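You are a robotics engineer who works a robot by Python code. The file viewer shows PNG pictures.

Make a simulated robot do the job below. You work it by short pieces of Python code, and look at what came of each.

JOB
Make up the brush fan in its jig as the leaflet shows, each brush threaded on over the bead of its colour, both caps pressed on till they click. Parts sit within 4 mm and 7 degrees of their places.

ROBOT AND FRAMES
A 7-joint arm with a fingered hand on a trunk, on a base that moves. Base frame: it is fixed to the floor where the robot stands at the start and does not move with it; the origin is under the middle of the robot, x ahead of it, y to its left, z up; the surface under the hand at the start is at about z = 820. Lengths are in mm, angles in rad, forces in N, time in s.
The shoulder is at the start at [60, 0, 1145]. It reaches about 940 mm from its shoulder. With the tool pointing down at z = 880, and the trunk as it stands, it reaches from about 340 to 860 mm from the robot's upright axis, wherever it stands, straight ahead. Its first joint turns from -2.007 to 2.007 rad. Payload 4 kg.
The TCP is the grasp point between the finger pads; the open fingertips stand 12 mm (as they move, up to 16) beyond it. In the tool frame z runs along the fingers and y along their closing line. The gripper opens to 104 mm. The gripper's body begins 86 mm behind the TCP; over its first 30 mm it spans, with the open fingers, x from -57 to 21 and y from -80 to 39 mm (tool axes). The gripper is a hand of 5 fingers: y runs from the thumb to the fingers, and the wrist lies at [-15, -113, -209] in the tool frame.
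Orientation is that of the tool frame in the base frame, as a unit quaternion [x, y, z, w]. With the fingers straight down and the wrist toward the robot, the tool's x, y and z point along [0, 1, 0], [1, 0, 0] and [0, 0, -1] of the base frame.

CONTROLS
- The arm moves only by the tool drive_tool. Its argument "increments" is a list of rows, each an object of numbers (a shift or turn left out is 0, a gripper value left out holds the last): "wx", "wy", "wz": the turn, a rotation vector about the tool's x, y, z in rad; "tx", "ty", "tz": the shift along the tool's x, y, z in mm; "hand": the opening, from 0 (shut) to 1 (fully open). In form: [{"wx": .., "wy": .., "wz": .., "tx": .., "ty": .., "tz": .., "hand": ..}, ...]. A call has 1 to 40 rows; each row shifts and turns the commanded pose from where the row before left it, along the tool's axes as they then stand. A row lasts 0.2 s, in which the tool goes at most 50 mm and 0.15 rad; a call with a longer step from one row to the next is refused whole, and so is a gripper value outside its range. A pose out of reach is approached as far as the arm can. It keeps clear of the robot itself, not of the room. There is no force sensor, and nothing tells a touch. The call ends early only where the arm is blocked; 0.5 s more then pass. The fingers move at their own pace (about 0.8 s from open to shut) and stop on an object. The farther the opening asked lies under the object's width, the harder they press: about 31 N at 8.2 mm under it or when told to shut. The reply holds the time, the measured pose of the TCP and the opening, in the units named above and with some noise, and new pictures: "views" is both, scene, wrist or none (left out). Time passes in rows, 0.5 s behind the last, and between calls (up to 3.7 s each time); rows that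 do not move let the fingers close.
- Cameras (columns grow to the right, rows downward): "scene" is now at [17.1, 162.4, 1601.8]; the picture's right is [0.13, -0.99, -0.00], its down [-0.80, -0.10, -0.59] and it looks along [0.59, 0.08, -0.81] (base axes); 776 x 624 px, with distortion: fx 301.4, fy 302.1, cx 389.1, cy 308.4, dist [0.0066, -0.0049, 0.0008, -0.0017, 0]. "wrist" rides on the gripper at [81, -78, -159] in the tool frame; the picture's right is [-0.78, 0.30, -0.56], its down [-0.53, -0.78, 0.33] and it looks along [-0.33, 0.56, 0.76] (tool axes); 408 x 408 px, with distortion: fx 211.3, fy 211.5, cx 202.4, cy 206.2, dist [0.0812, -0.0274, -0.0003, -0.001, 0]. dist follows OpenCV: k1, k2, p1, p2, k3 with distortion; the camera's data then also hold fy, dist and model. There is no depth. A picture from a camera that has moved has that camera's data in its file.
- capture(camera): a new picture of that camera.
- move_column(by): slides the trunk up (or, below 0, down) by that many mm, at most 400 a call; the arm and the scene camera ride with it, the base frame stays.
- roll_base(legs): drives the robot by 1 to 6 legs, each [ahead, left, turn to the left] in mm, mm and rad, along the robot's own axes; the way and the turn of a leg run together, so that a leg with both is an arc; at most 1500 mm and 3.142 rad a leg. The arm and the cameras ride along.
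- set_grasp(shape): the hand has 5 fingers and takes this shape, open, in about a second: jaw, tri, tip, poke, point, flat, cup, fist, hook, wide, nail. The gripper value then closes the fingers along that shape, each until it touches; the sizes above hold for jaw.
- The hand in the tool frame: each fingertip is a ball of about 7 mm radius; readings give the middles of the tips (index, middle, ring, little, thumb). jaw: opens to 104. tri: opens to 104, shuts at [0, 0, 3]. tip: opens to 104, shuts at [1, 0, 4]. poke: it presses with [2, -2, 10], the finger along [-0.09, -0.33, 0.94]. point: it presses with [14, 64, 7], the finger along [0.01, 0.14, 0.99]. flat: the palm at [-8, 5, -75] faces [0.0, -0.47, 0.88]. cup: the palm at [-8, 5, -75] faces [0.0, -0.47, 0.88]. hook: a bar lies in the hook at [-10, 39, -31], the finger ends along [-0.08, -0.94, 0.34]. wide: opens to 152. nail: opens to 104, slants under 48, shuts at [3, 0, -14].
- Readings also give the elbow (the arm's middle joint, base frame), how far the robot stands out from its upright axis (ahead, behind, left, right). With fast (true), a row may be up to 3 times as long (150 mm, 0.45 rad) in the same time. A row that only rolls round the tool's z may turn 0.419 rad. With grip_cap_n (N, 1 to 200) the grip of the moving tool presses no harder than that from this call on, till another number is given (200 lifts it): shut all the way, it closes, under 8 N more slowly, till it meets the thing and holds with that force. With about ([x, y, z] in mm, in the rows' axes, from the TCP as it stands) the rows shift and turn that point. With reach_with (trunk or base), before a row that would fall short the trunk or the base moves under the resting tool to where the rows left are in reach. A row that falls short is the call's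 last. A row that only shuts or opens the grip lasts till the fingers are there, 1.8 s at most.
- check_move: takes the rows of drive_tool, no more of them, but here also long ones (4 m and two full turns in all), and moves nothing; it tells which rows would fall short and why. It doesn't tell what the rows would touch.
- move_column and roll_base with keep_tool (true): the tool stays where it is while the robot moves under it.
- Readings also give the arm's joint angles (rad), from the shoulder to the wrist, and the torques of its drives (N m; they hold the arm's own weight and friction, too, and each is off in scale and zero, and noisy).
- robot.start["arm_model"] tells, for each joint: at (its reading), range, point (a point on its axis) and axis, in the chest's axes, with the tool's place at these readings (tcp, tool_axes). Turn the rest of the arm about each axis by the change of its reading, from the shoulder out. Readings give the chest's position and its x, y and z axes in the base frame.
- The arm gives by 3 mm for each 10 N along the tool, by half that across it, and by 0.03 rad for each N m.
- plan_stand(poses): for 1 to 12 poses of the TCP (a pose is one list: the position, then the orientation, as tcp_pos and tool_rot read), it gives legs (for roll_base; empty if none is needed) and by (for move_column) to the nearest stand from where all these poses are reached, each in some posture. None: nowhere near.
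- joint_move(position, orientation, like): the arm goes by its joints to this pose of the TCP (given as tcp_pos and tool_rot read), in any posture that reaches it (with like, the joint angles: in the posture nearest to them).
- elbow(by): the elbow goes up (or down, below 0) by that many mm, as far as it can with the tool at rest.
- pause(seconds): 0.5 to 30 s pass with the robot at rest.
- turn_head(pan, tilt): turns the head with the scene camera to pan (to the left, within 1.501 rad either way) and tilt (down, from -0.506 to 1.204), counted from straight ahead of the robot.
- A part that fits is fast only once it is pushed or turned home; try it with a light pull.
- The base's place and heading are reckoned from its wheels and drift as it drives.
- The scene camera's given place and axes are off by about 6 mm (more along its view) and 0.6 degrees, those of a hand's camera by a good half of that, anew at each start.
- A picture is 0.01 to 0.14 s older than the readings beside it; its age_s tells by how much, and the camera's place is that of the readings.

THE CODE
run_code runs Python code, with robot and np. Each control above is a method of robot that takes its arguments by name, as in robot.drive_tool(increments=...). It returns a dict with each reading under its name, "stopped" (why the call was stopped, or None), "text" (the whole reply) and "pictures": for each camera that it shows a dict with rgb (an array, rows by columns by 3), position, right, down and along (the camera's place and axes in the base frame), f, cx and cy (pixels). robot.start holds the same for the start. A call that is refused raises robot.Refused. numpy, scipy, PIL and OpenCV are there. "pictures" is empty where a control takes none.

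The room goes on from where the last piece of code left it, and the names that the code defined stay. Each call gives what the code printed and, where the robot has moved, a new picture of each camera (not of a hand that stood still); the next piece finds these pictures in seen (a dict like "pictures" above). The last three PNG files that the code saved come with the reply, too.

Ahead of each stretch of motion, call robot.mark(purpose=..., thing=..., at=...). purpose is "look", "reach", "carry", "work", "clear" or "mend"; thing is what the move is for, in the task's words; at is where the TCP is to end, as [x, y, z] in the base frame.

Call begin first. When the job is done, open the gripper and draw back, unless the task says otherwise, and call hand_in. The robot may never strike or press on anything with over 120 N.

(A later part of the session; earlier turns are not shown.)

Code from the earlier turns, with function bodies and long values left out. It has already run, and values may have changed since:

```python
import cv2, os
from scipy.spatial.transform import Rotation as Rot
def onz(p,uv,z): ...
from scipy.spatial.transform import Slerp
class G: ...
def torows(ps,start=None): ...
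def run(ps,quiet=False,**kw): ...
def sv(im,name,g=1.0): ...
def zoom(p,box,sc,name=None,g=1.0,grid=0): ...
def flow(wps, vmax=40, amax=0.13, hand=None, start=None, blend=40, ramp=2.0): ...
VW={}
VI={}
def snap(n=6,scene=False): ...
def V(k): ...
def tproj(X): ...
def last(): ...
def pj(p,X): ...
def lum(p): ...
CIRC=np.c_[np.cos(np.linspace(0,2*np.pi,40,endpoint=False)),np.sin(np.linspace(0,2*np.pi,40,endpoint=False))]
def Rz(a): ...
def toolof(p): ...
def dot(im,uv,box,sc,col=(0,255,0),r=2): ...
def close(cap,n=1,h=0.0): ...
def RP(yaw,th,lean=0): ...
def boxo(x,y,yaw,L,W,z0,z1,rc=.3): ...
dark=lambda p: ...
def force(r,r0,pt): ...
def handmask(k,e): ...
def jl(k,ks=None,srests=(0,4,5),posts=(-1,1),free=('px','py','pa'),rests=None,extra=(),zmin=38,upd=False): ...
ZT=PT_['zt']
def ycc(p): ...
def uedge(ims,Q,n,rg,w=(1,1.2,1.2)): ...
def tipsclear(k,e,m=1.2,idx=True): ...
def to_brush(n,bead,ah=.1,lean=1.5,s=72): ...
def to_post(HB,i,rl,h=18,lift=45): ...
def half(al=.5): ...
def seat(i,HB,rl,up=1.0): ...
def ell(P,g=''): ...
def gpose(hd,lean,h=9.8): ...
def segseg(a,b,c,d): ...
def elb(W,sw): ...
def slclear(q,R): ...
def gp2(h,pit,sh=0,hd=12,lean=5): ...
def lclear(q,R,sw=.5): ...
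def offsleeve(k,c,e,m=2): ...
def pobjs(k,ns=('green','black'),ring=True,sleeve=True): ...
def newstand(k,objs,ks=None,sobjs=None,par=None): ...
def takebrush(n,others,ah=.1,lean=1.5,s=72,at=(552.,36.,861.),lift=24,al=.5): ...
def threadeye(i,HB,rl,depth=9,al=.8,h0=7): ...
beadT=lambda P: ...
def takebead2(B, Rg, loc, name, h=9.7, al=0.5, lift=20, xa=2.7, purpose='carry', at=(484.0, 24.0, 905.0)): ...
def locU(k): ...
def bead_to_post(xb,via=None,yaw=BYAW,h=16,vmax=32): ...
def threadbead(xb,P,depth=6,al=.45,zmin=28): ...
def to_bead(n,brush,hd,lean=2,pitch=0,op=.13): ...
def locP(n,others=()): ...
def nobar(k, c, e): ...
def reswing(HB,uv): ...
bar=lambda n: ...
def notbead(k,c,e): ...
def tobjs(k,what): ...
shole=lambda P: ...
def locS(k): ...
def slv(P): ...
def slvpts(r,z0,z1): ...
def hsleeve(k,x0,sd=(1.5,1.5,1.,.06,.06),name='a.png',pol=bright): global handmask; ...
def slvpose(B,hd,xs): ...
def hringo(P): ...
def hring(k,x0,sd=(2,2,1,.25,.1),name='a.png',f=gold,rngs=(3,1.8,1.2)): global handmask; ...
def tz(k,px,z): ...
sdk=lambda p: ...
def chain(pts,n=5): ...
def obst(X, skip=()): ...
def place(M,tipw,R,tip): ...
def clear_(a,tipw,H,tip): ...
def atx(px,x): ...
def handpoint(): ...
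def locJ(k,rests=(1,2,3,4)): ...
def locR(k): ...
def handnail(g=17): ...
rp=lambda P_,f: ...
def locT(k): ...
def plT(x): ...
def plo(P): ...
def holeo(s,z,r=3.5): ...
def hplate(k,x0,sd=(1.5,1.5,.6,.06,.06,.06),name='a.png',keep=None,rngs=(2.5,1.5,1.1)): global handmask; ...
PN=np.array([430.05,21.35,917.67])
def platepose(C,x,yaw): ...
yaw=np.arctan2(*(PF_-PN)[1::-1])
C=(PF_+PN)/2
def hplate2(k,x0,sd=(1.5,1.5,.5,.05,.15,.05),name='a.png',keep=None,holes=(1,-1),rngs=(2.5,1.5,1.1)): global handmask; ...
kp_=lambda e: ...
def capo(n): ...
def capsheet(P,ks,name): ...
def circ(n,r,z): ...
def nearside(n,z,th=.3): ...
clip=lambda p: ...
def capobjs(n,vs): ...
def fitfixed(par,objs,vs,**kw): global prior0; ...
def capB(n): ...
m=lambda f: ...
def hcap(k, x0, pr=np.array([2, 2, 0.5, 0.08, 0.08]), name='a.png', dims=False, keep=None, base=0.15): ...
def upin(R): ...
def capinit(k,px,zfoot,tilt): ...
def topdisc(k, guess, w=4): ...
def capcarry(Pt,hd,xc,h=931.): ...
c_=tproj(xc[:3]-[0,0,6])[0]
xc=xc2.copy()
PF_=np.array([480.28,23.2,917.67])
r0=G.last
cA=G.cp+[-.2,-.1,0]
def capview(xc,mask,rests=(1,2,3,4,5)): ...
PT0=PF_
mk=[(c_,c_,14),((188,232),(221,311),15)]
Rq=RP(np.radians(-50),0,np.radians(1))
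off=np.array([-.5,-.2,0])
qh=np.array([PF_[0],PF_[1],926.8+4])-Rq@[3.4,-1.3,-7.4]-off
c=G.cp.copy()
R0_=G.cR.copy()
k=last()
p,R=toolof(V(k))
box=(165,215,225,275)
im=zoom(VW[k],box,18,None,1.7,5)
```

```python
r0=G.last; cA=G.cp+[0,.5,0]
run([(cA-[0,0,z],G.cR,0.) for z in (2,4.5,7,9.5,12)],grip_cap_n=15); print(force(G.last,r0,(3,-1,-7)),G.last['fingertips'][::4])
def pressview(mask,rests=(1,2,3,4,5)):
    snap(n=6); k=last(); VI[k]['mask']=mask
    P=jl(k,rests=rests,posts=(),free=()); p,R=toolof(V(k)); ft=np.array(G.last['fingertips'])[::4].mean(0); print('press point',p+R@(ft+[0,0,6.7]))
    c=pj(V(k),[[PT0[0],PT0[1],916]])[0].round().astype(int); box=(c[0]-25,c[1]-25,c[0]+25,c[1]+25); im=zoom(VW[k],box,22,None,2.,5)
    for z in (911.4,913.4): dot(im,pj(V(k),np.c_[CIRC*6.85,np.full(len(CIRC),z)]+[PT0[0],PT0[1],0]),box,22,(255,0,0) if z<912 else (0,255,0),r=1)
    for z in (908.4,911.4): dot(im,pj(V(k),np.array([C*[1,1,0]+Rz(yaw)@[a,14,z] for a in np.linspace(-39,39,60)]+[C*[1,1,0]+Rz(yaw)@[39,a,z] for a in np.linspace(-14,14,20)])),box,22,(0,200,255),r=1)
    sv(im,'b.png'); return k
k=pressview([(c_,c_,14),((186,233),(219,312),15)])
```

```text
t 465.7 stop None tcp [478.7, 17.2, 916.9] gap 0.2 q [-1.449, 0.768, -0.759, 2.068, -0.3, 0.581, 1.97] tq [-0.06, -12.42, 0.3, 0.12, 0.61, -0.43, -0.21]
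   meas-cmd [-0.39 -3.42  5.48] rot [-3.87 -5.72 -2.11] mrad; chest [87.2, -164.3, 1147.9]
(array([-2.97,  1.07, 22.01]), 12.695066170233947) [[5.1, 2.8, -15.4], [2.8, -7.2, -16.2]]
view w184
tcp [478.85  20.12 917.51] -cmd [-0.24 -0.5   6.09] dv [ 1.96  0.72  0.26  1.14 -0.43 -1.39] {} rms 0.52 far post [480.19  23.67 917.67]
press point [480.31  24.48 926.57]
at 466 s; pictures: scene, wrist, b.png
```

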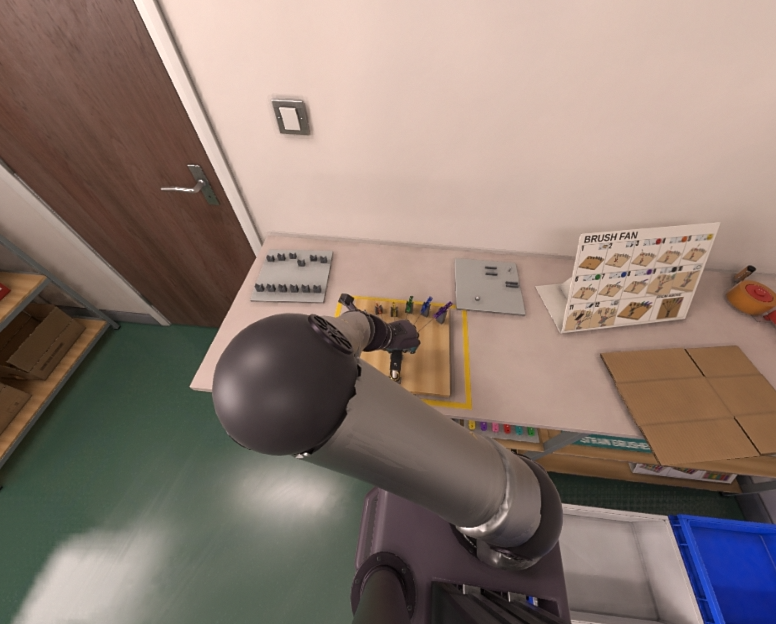

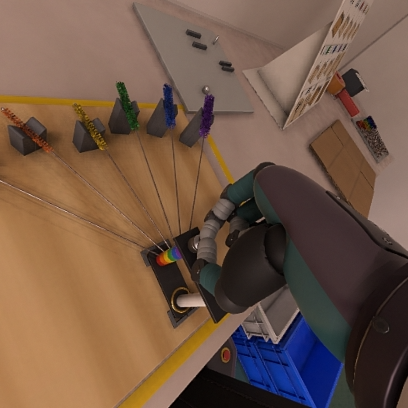

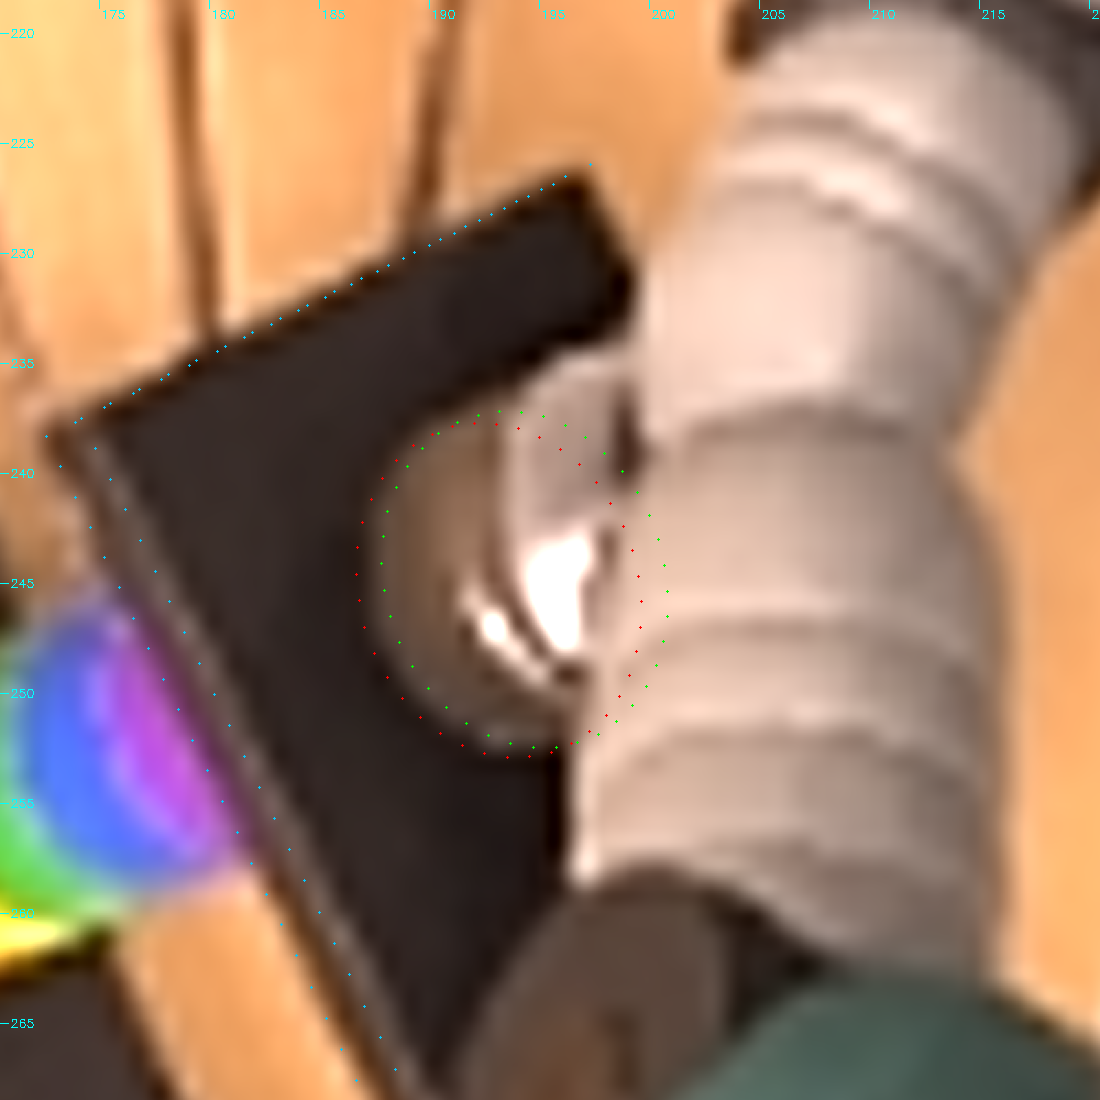

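```python
vs=['w180','w181','w182','w183','w184']
topo=lambda P:boxo(P['qx'],P['qy'],P['qa'],77.8,27.8,P['qz']-3.1,P['qz'])
def capbase(kk,pre='c'): return lambda P:np.c_[CIRC*6.85,np.full(len(CIRC),P['z'+kk])]+[P[pre+'x'],P[pre+'y'],0]
def capside(Pt,z=912.5,th=.35):
    def f(k,c,e):
        X=onz(c,e,z).reshape(-1,3)[:,:2]-Pt[:2]; v=c['position'][:2]-Pt[:2]; return (X@v/np.linalg.norm(v)/np.linalg.norm(X,axis=1)>th)&tipsclear(k,e,1.5)
    return f
def plkeep(k,c,e):
    X=(onz(c,e,910).reshape(-1,3)-C*[1,1,0])@Rz(yaw); return tipsclear(k,e,2)&(((X[:,0]>36)&(abs(X[:,1])<12))|((X[:,1]<-12)&(X[:,0]>33))|((X[:,1]>12)&(X[:,0]<14)&(X[:,0]>4))|((X[:,1]>12)&(X[:,0]<-30)))
par={'qx':(C[0],.7),'qy':(C[1],.7),'qa':(yaw,.015),'qz':(911.4,.7),'cx':(PF_[0],.3),'cy':(PF_[1],.3)}
par.update({'z'+kk:(z,2.) for kk,z in zip(vs,(915.5,913.8,912.7,912.7,912.7))})
hm=handmask; handmask=lambda k,e:np.ones(len(e),bool)
try: P=fitfixed(par,[(topo,dark,vs,plkeep)]+[(capbase(kk),lambda p:np.minimum(p['rgbf'][...,0],np.percentile(p['rgbf'][...,0],40)),[kk],capside(PF_)) for kk in vs],vs,rngs=(1.6,1.2,1.))
finally: handmask=hm
ims=[]
for j,kk in enumerate(vs):
    c=pj(V(kk),[[PF_[0],PF_[1],912]])[0].round().astype(int); box=(c[0]-22,c[1]-22,c[0]+11,c[1]+22); im=zoom(VW[kk],box,10,None,2,10)
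    for i,jj,e,n,w in G.EE:
        if jj==j: dot(im,e,box,10,(0,255,0),1)
    ims.append(im)
sv(np.hstack(ims),'a.png'); print({a:round(float(b),2) for a,b in G.sd.items()})
```

```text
{'qx': 455.449, 'qy': 22.288, 'qa': 0.052, 'qz': 912.065, 'cx': 480.265, 'cy': 23.218, 'zw180': 914.854, 'zw181': 913.45, 'zw182': 912.734, 'zw183': 912.996, 'zw184': 912.869} rms 0.4835419465791476
w180 dv [ 0.28  0.08  0.17  0.53  0.75 -3.27] [479.77  21.69 910.18]
w181 dv [ 1.85  1.16  1.37  0.82  0.47 -2.12] [479.67  21.47 908.37]
w182 dv [ 2.03  2.33  1.74  1.12  0.19 -1.96] [479.66  21.99 904.3 ]
w183 dv [ 0.22  0.9  -0.09  0.34  0.32 -2.03] [478.92  19.45 922.16]
w184 dv [ 1.9   0.58  0.34  1.05 -0.42 -1.42] [478.79  19.96 917.6 ]
{'qx': 0.11, 'qy': 0.18, 'qa': 0.0, 'qz': 0.25, 'cx': 0.13, 'cy': 0.18, 'zw180': 0.42, 'zw181': 0.42, 'zw182': 0.4, 'zw183': 0.4, 'zw184': 0.39}
at 466 s; pictures: a.png
```

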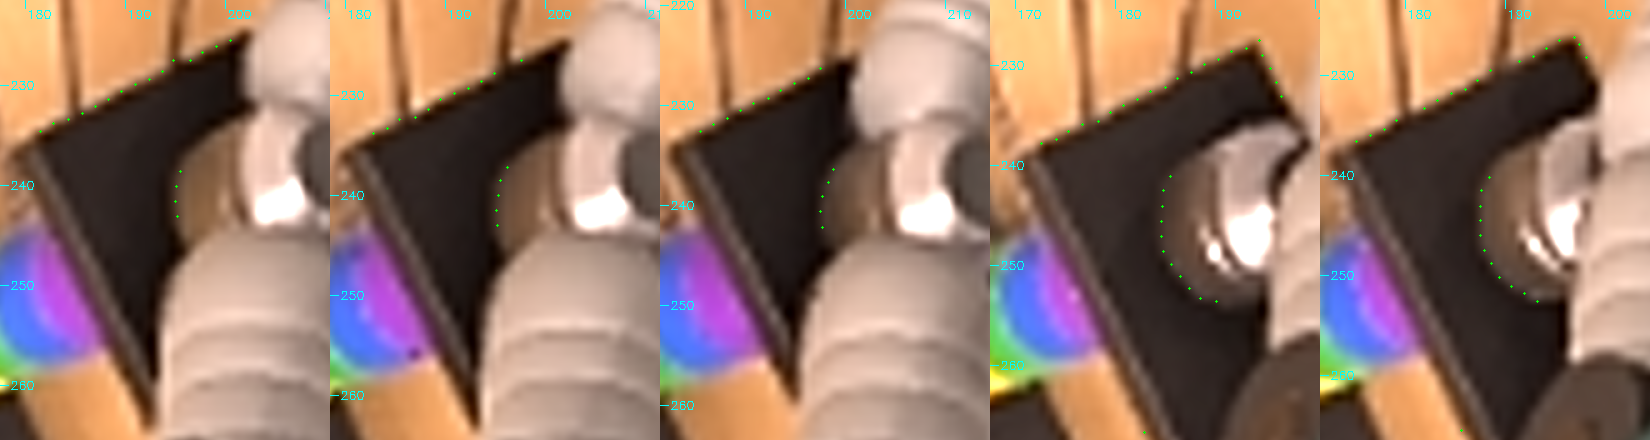

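```python
run([(cA+[0,-.5,-z],G.cR,0.) for z in (14.5,17)],grip_cap_n=15); print(force(G.last,r0,(3,-1,-7)),G.last['fingertips'][::4])
k=pressview([(c_,c_,14),((186,233),(219,312),15)])
PL={n:float(P[n]) for n in('qx','qy','qa','qz')}
def capz(vs,Pt,z0=912.8,free=False,keep=plkeep):
    global handmask
    par={n:(v,({'qa':.01}.get(n,.5) if free else 0)) for n,v in PL.items()}; par.update({'cx':(Pt[0],0),'cy':(Pt[1],0)}); par.update({'z'+kk:(z0,2.) for kk in vs})
    hm=handmask; handmask=lambda k,e:np.ones(len(e),bool)
    try: P=fitfixed(par,[(topo,dark,vs,keep)]+[(capbase(kk),lambda p:np.minimum(p['rgbf'][...,0],np.percentile(p['rgbf'][...,0],40)),[kk],capside(Pt)) for kk in vs],vs,rngs=(1.8,1.2,1.))
    finally: handmask=hm
    return P
capz([k],PF_)
```

```text
t 466.4 stop None tcp [478.9, 17.4, 916.0] gap 0.4 q [-1.447, 0.771, -0.759, 2.068, -0.3, 0.578, 1.974] tq [0.48, -9.69, 1.7, 0.99, 0.99, -0.62, -0.36]
   meas-cmd [-0.19 -2.72  9.58] rot [-0.62 -8.79 -2.07] mrad; chest [86.7, -164.4, 1147.8]
(array([-4.03,  1.95, 31.11]), 22.107123309722528) [[4.6, 3.5, -15.7], [2.2, -6.8, -17.7]]
view w185
tcp [478.81  19.71 916.5 ] -cmd [-0.29 -0.41 10.08] dv [ 2.26  0.42  0.07  0.04 -0.4  -3.76] {} rms 0.55 far post [480.19  23.67 917.67]
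press point [480.15  23.28 926.49]
{'zw185': 912.762} rms 0.6513874907183211
w185 dv [ 2.2   0.41  0.14  0.   -0.41 -3.83] [478.74  19.7  916.58]
at 466 s; pictures: scene, wrist, b.png
```

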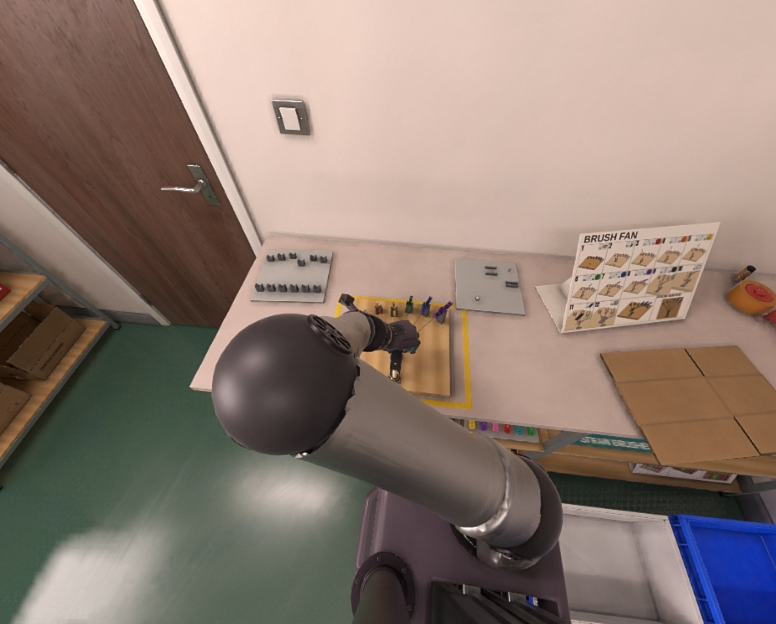

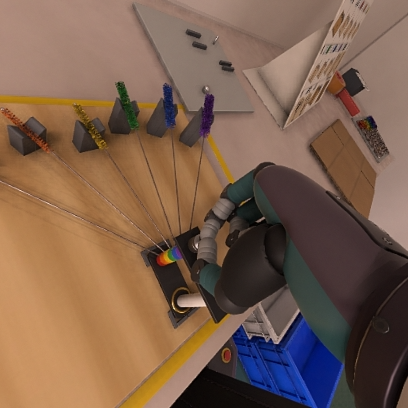

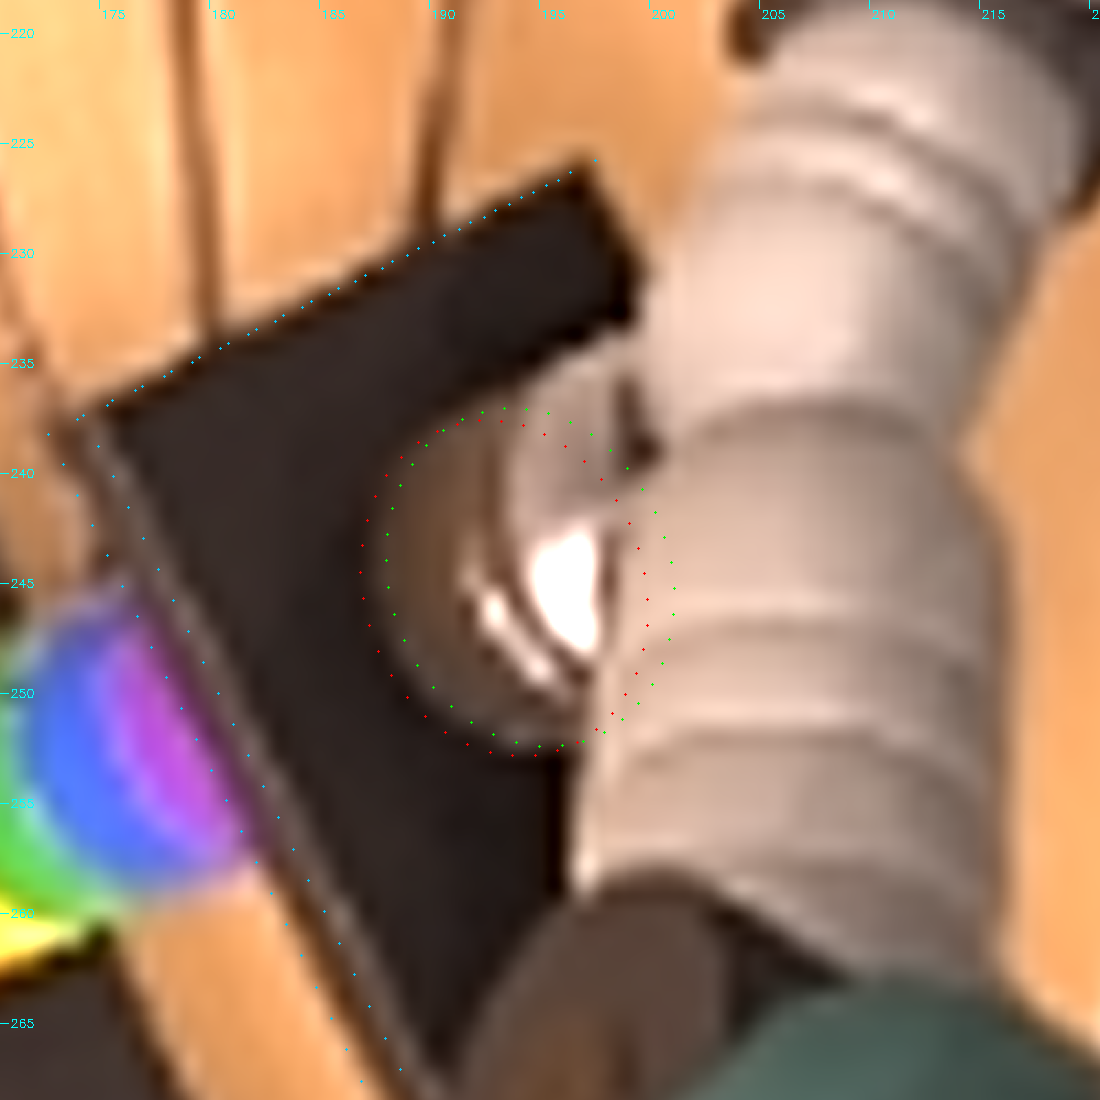

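```python
def regrip(Pt,hd,zf,off):
    Rq=RP(np.radians(hd),0,np.radians(1.5)); qg=np.array([Pt[0],Pt[1],zf])-Rq@[2.7,-1.,-5.2]-off; c=G.cp.copy(); up=np.r_[c[:2],zf+13.4-7.4+3.5]
    run([((c+up)/2,G.cR,0.),(up,G.cR,0.),(np.r_[qg[:2],up[2]],Rq,.22),(qg+[0,0,11],Rq,.22),(qg+[0,0,5],Rq,.22),(qg+[0,0,1.5],Rq,.22),(qg,Rq,.22)],grip_cap_n=15); return qg
robot.mark(purpose='work',thing='cap',at=[479.,21.,909.5])
regrip(PF_,-50,912.8,np.array([-.4,-.4,-.3]))
snap(n=6); k=last(); VI[k]['mask']=mk
P=jl(k,rests=(1,2,3,4,5),posts=(),free=()); p,R=toolof(V(k)); b=R.T@(np.r_[PF_[:2],912.8]-p); print('cap foot in tool',b)
xc3=hcap(k,np.r_[b,upin(R)],pr=np.array([1,1,.2,.01,.01]))
```

```text
t 468.1 stop None tcp [479.2, 20.2, 907.1] gap 23.4 q [-1.443, 0.794, -0.747, 2.065, -0.288, 0.565, 1.974] tq [0.31, -18.76, -2.65, -2.13, -0.36, 0.25, 0.08]
   meas-cmd [-0.14 -0.79 -0.83] rot [ 4.    2.47 -0.24] mrad; chest [90.3, -162.9, 1145.8]
view w186
tcp [478.59  21.42 907.75] -cmd [-0.75  0.42 -0.18] dv [ 1.69  1.3   0.84  0.37 -0.26 -1.16] {} rms 0.52 far post [480.19  23.67 917.67]
cap foot in tool [ 2.44 -0.17 -5.06]
w186 cap foot in hand [ 2.26  0.02 -5.12] pitch,lean [0.07 1.2 ] dims [ 6.8   9.73  3.8  13.43] sd [0.17 0.18 0.21 0.52 0.53]
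at 468 s; pictures: scene, wrist, a.png
```

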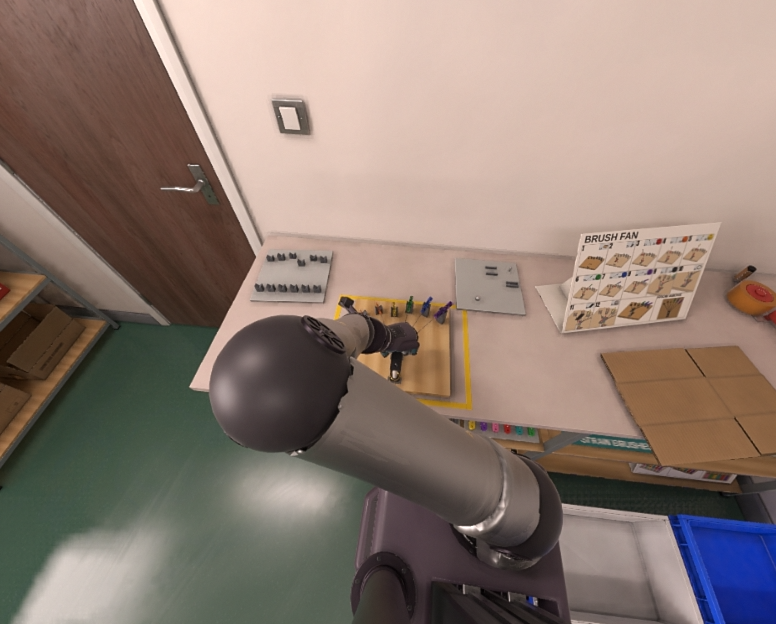

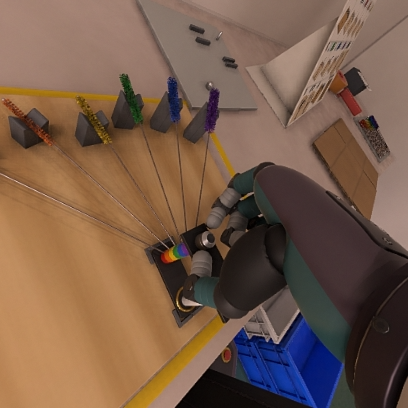

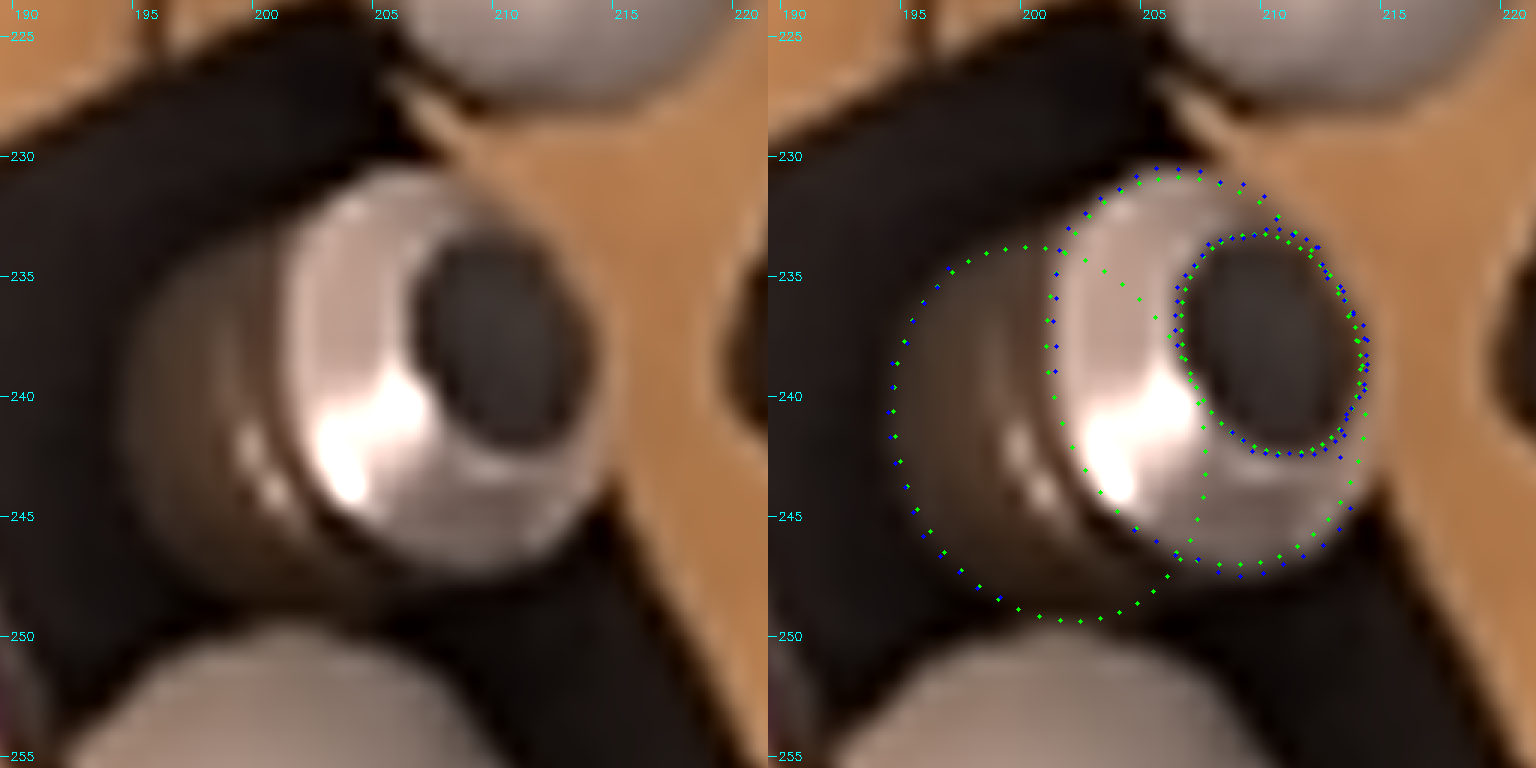

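```python
def pulltest(mask,box,d=2.3,rests=(1,2,3,4,5)):
    close(4); r0=G.last; snap(n=8); k1=last(); c=G.cp.copy()
    run([(c+[0,0,d*.5],G.cR,0.),(c+[0,0,d],G.cR,0.)],grip_cap_n=4); print(force(G.last,r0,(3,0,-12)),G.last['fingertips'][::4]); snap(n=8); k2=last()
    for kk in(k1,k2): VI[kk]['mask']=mask; jl(kk,rests=rests,posts=(),free=())
    a=zoom(VW[k1],box,8,None,1.6,10); b=zoom(VW[k2],box,8,None,1.6,10); sv(np.hstack([a,b]),'a.png')
    g1,g2=[cv2.resize(lum(VW[kk]).astype(np.float32)[box[1]:box[3],box[0]:box[2]],None,fx=10,fy=10,interpolation=cv2.INTER_CUBIC) for kk in(k1,k2)]
    sv(np.clip(128+(g2/g2.mean()-g1/g1.mean())*300,0,255).astype(np.uint8)[...,None].repeat(3,2),'b.png'); return k1,k2,c
k1,k2,cB=pulltest(mk,(140,215,240,335))
```

```text
t 469.6 stop None tcp [479.1, 20.2, 907.1] gap 9.4 q [-1.443, 0.794, -0.747, 2.065, -0.288, 0.565, 1.974] tq [-0.23, -19.86, -2.75, -1.85, -0.4, 0.39, -0.01]
   meas-cmd [-0.24 -0.79 -0.83] rot [ 4.    2.47 -0.24] mrad; chest [90.3, -163.0, 1145.9]
[[3.5, 11.4, -12.4], [-9.2, -3.9, -52.7], [-25.0, -6.3, -60.1], [-35.7, -7.5, -66.8], [3.1, -12.9, -15.1]]
view w187
t 470.5 stop None tcp [478.8, 18.6, 909.9] gap 9.3 q [-1.443, 0.785, -0.75, 2.066, -0.291, 0.569, 1.969] tq [-0.55, -20.13, -3.07, -1.94, -0.47, 0.38, 0.11]
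   meas-cmd [-0.54 -2.39 -0.33] rot [ 1.44  3.67 -0.27] mrad; chest [90.4, -163.0, 1145.8]
(array([-0.26, -0.13, -1.32]), 2.4958254643936493) [[3.6, 11.4, -14.2], [3.1, -12.9, -15.1]]
view w188
tcp [478.47  21.45 907.63] -cmd [-0.87  0.46 -2.6 ] dv [ 1.68  1.35  0.81  0.47 -0.23 -1.17] {} rms 0.54 far post [480.19  23.67 917.67]
tcp [479.06  20.26 910.24] -cmd [-0.28 -0.74  0.01] dv [ 1.78  1.23  0.06  0.97 -0.06 -2.7 ] {} rms 0.55 far post [480.19  23.67 917.67]
at 471 s; pictures: scene, wrist, a.png, b.png
```

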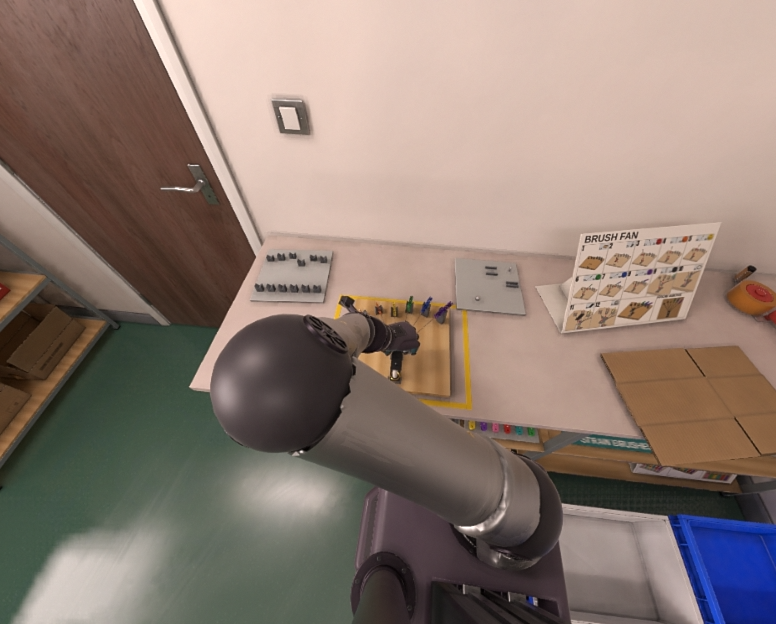

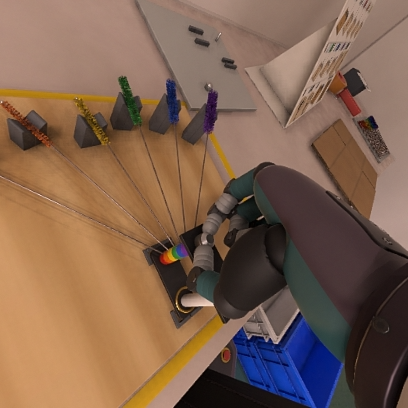

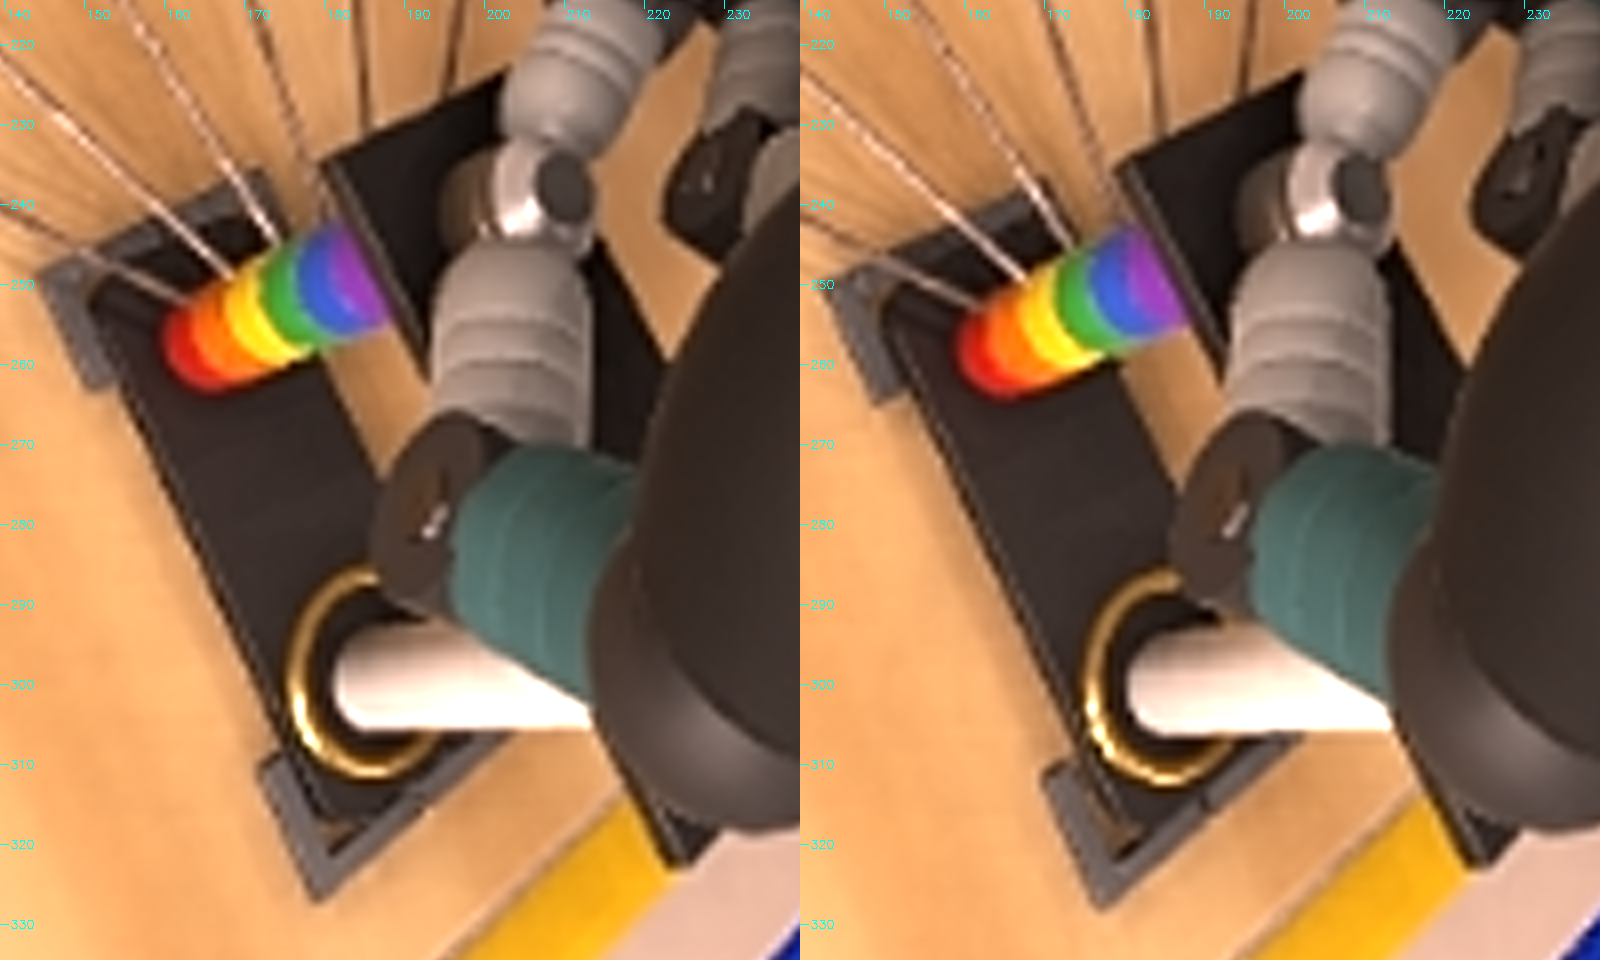

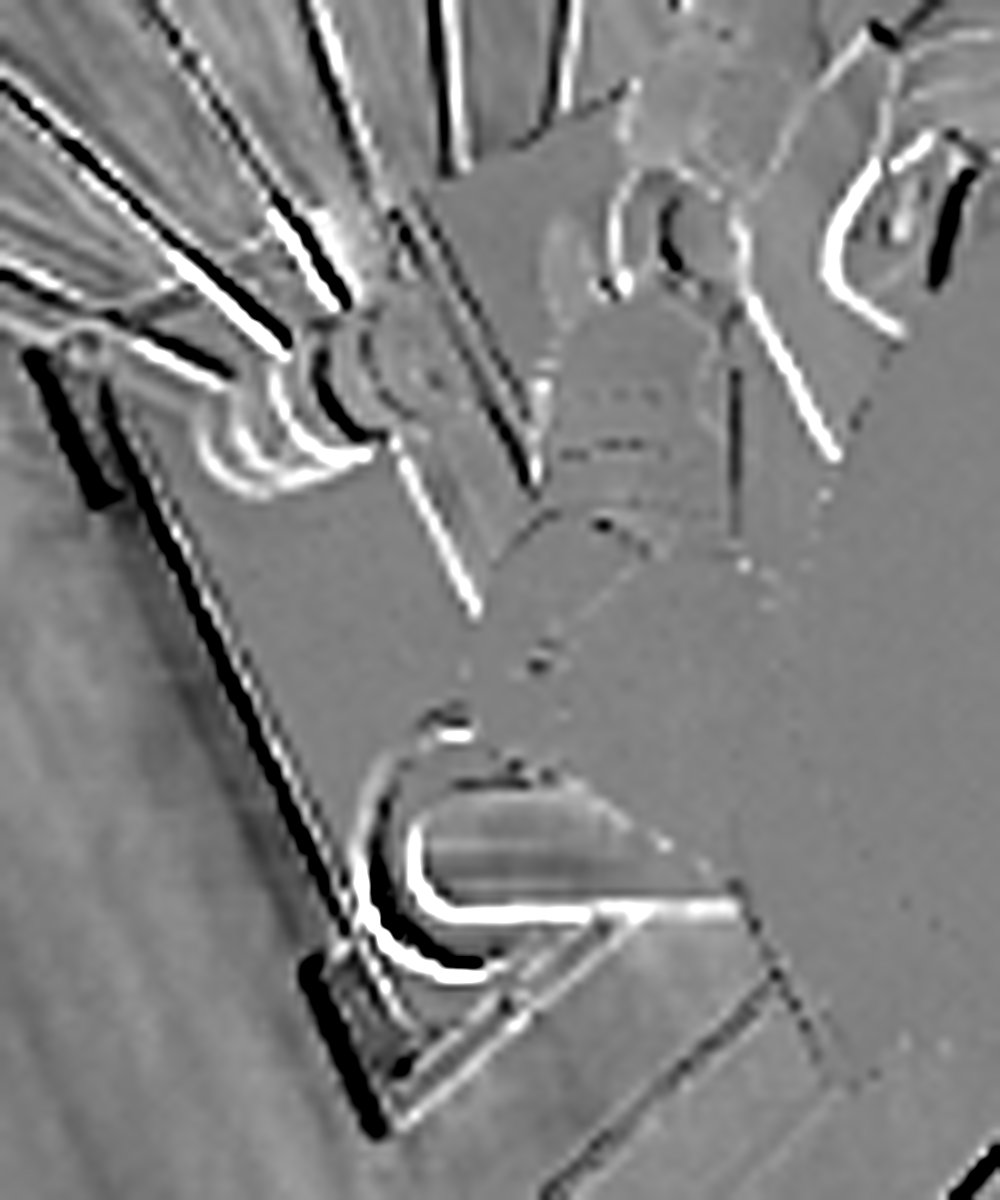

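```python
run([(cB+[0,.3,1],G.cR,0.),(cB+[0,.3,-.3],G.cR,0.)],grip_cap_n=4,quiet=True)
robot.mark(purpose='clear',thing='cap',at=[float(v) for v in cB+[0,0,40]])
run([(G.cp,G.cR,.22)]); snap(n=8); k=last(); VI[k]['mask']=mk; jl(k,rests=(1,2,3,4,5),posts=(),free=())
box=(140,215,240,335); ims=[]
for kk in('w186',k):
    im=zoom(VW[kk],box,8,None,1.6,10); ims.append(im)
    for Pp,rr,z in ((PF_,6.93,842.85),(PF_,6.85,912.8),(PN,11.54,843.95)): dot(im,pj(V(kk),np.c_[CIRC*rr,np.zeros(len(CIRC))]+[Pp[0],Pp[1],z]),box,8,r=1)
sv(np.hstack(ims),'a.png')
```

```text
t 472.7 stop None tcp [478.4, 19.3, 908.9] gap 23.2 q [-1.442, 0.792, -0.749, 2.063, -0.288, 0.565, 1.972] tq [-0.01, -19.36, -2.79, -2.01, -0.45, 0.35, 0.03]
   meas-cmd [-0.94 -1.99  1.27] rot [ 4.    2.47 -0.24] mrad; chest [90.3, -163.0, 1145.8]
view w189
tcp [478.94  21.17 908.12] -cmd [-0.41 -0.12  0.49] dv [ 1.24  1.45  1.02  1.27  0.15 -3.37] {} rms 0.53 far post [480.19  23.67 917.67]
at 473 s; pictures: scene, wrist, a.png
```

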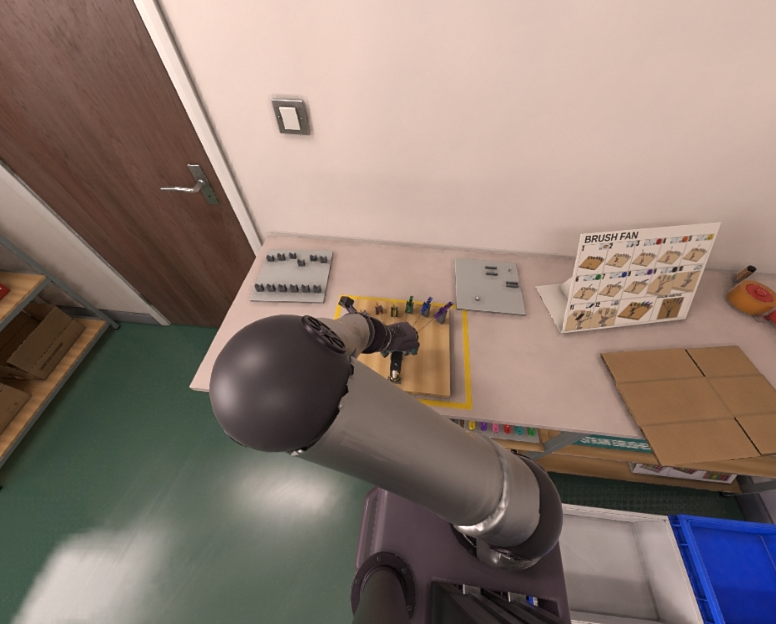

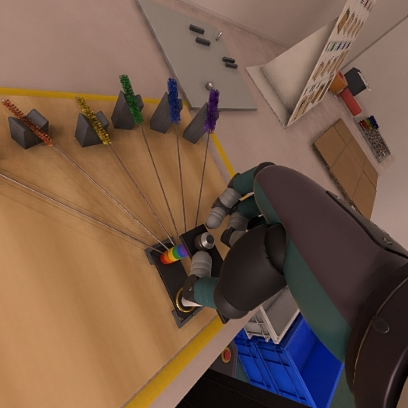

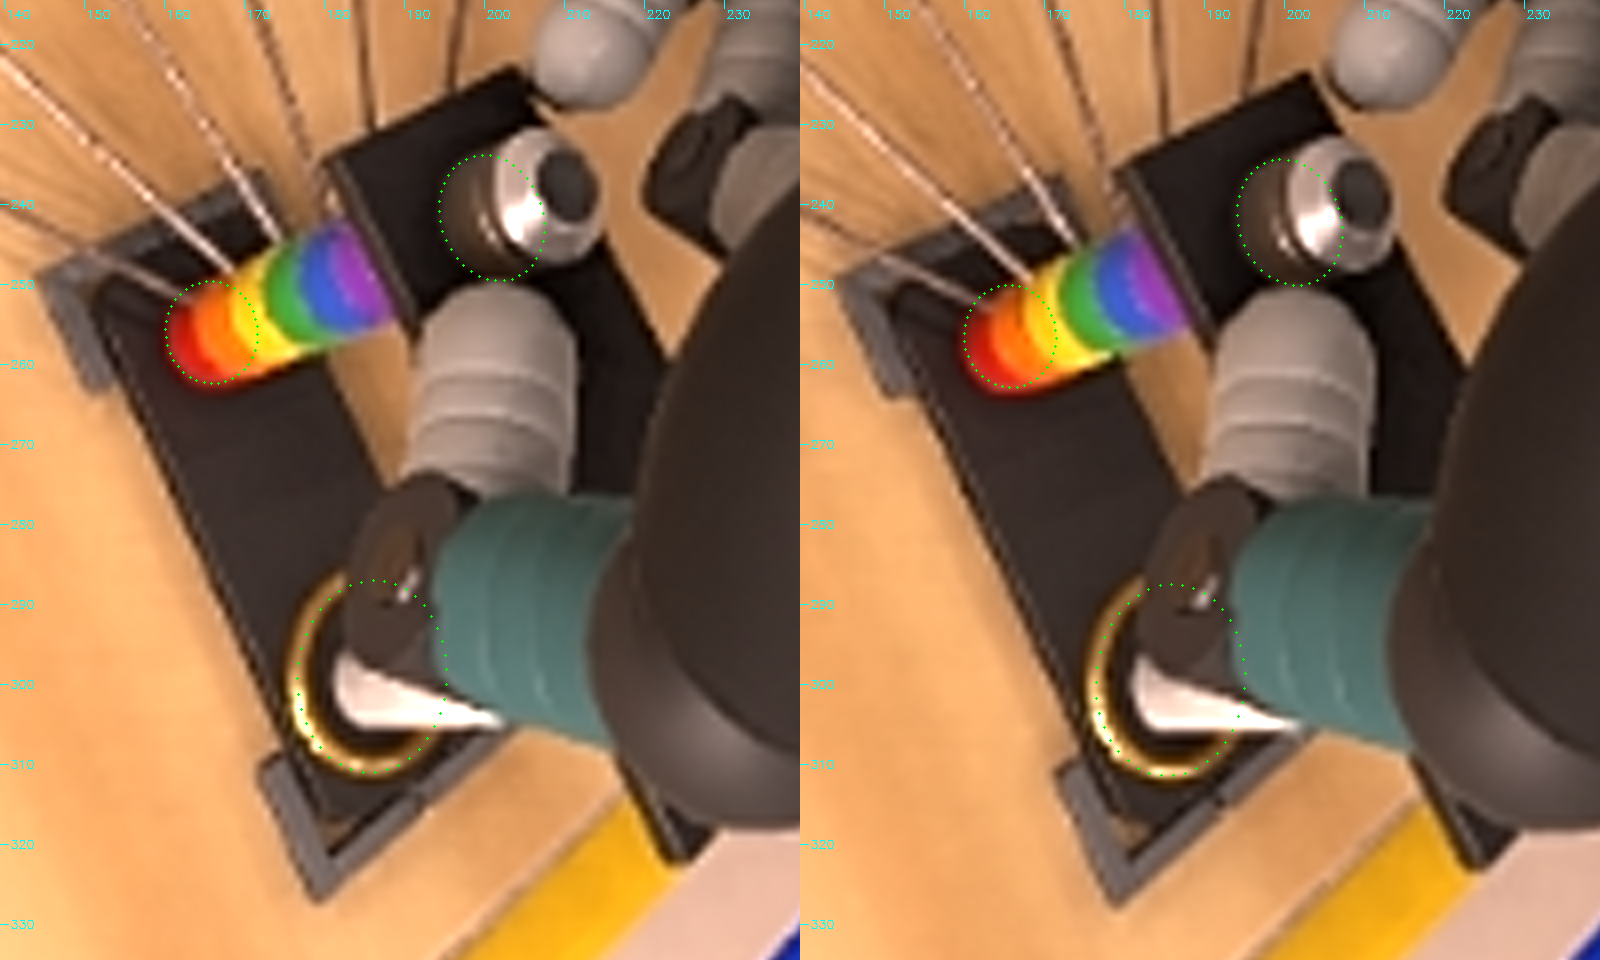

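```python
p0=G.cp.copy(); R0_=G.cR.copy(); Rg=RP(np.radians(-10),0,np.radians(2)); Bb=capB('b')+[-.3,0,0]; qg=Bb-Rg@[2.8,-.6,-5.3]
Rm=Slerp([0,1],Rot.from_matrix([R0_,Rg])); m=lambda f:Rm(f).as_matrix()
ps=flow([(p0+[0,0,30],R0_,.22),(p0+[45,-40,46],m(.15),.24),(qg+[-25,5,112],m(.9),.24),(qg+[0,0,50],Rg,.24),(qg+[0,1,22],Rg,.24)],vmax=34,amax=.13,blend=16,ramp=2.5)
M=handnail(21)
for a,b,c in ps+[(qg,Rg,0)]:
    X=np.c_[M[:,:3]@b.T+a,M[:,3]]; d=obst(X); print(min(d,key=d.get),round(min(d.values())),end='; ')
t=robot.check_move(increments=torows(ps+[(qg,Rg,.24)]))['text']; print(len(ps),t[:60]); assert t.startswith('every')
robot.mark(purpose='reach',thing='cap',at=[float(v) for v in qg])
run(ps); snap(n=6,scene=True); k=last(); p,R=toolof(V(k)); print(p-G.cp)
zf=ZT-(.5*p[2]+.5*G.last['tcp_pos'][2]); b=R.T@(Bb-p); px=topdisc(k,tproj(b+[0,0,-13.4])[0],4); print(px)
xc=hcap(k,capinit(k,px,-zf,upin(R)),pr=np.array([2,2,.1,.003,.003])); print(p+R@xc[:3])
zoom(VW['s'+k[1:]],(365,335,425,395),16,'b.png',1.4,10)
```

```text
far 8; far 21; far 32; far 47; w5 59; h5 51; h5 49; h5 48; h5 50; h5 52; h5 66; h5 80; h5 78; h5 79; h5 77; h5 70; h5 49; 16 every row is in reach
fingertips at the last pose, as now be
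t 476.4 stop None tcp [743.4, -219.0, 844.9] gap 25.0 q [-0.117, 0.991, -0.312, 1.616, -0.782, -0.178, 1.035] tq [-0.47, -28.54, -1.77, -4.02, 0.21, -0.5, -0.05]
   meas-cmd [ 0.71 -3.11 -0.8 ] rot [-1.25 -0.47  0.36] mrad; chest [91.1, -164.4, 1146.2]
view w190
[ 0.98 -2.38 -1.12]
[193.88 244.62]
w190 cap foot in hand [ 4.36 -2.92 15.77] pitch,lean [0.03 2.07] dims [ 6.8   9.73  3.8  13.43] sd [0.12 0.11 0.1  0.17 0.17]
[ 742.11 -213.58  828.71]
at 476 s; pictures: scene, wrist, a.png, b.png
```

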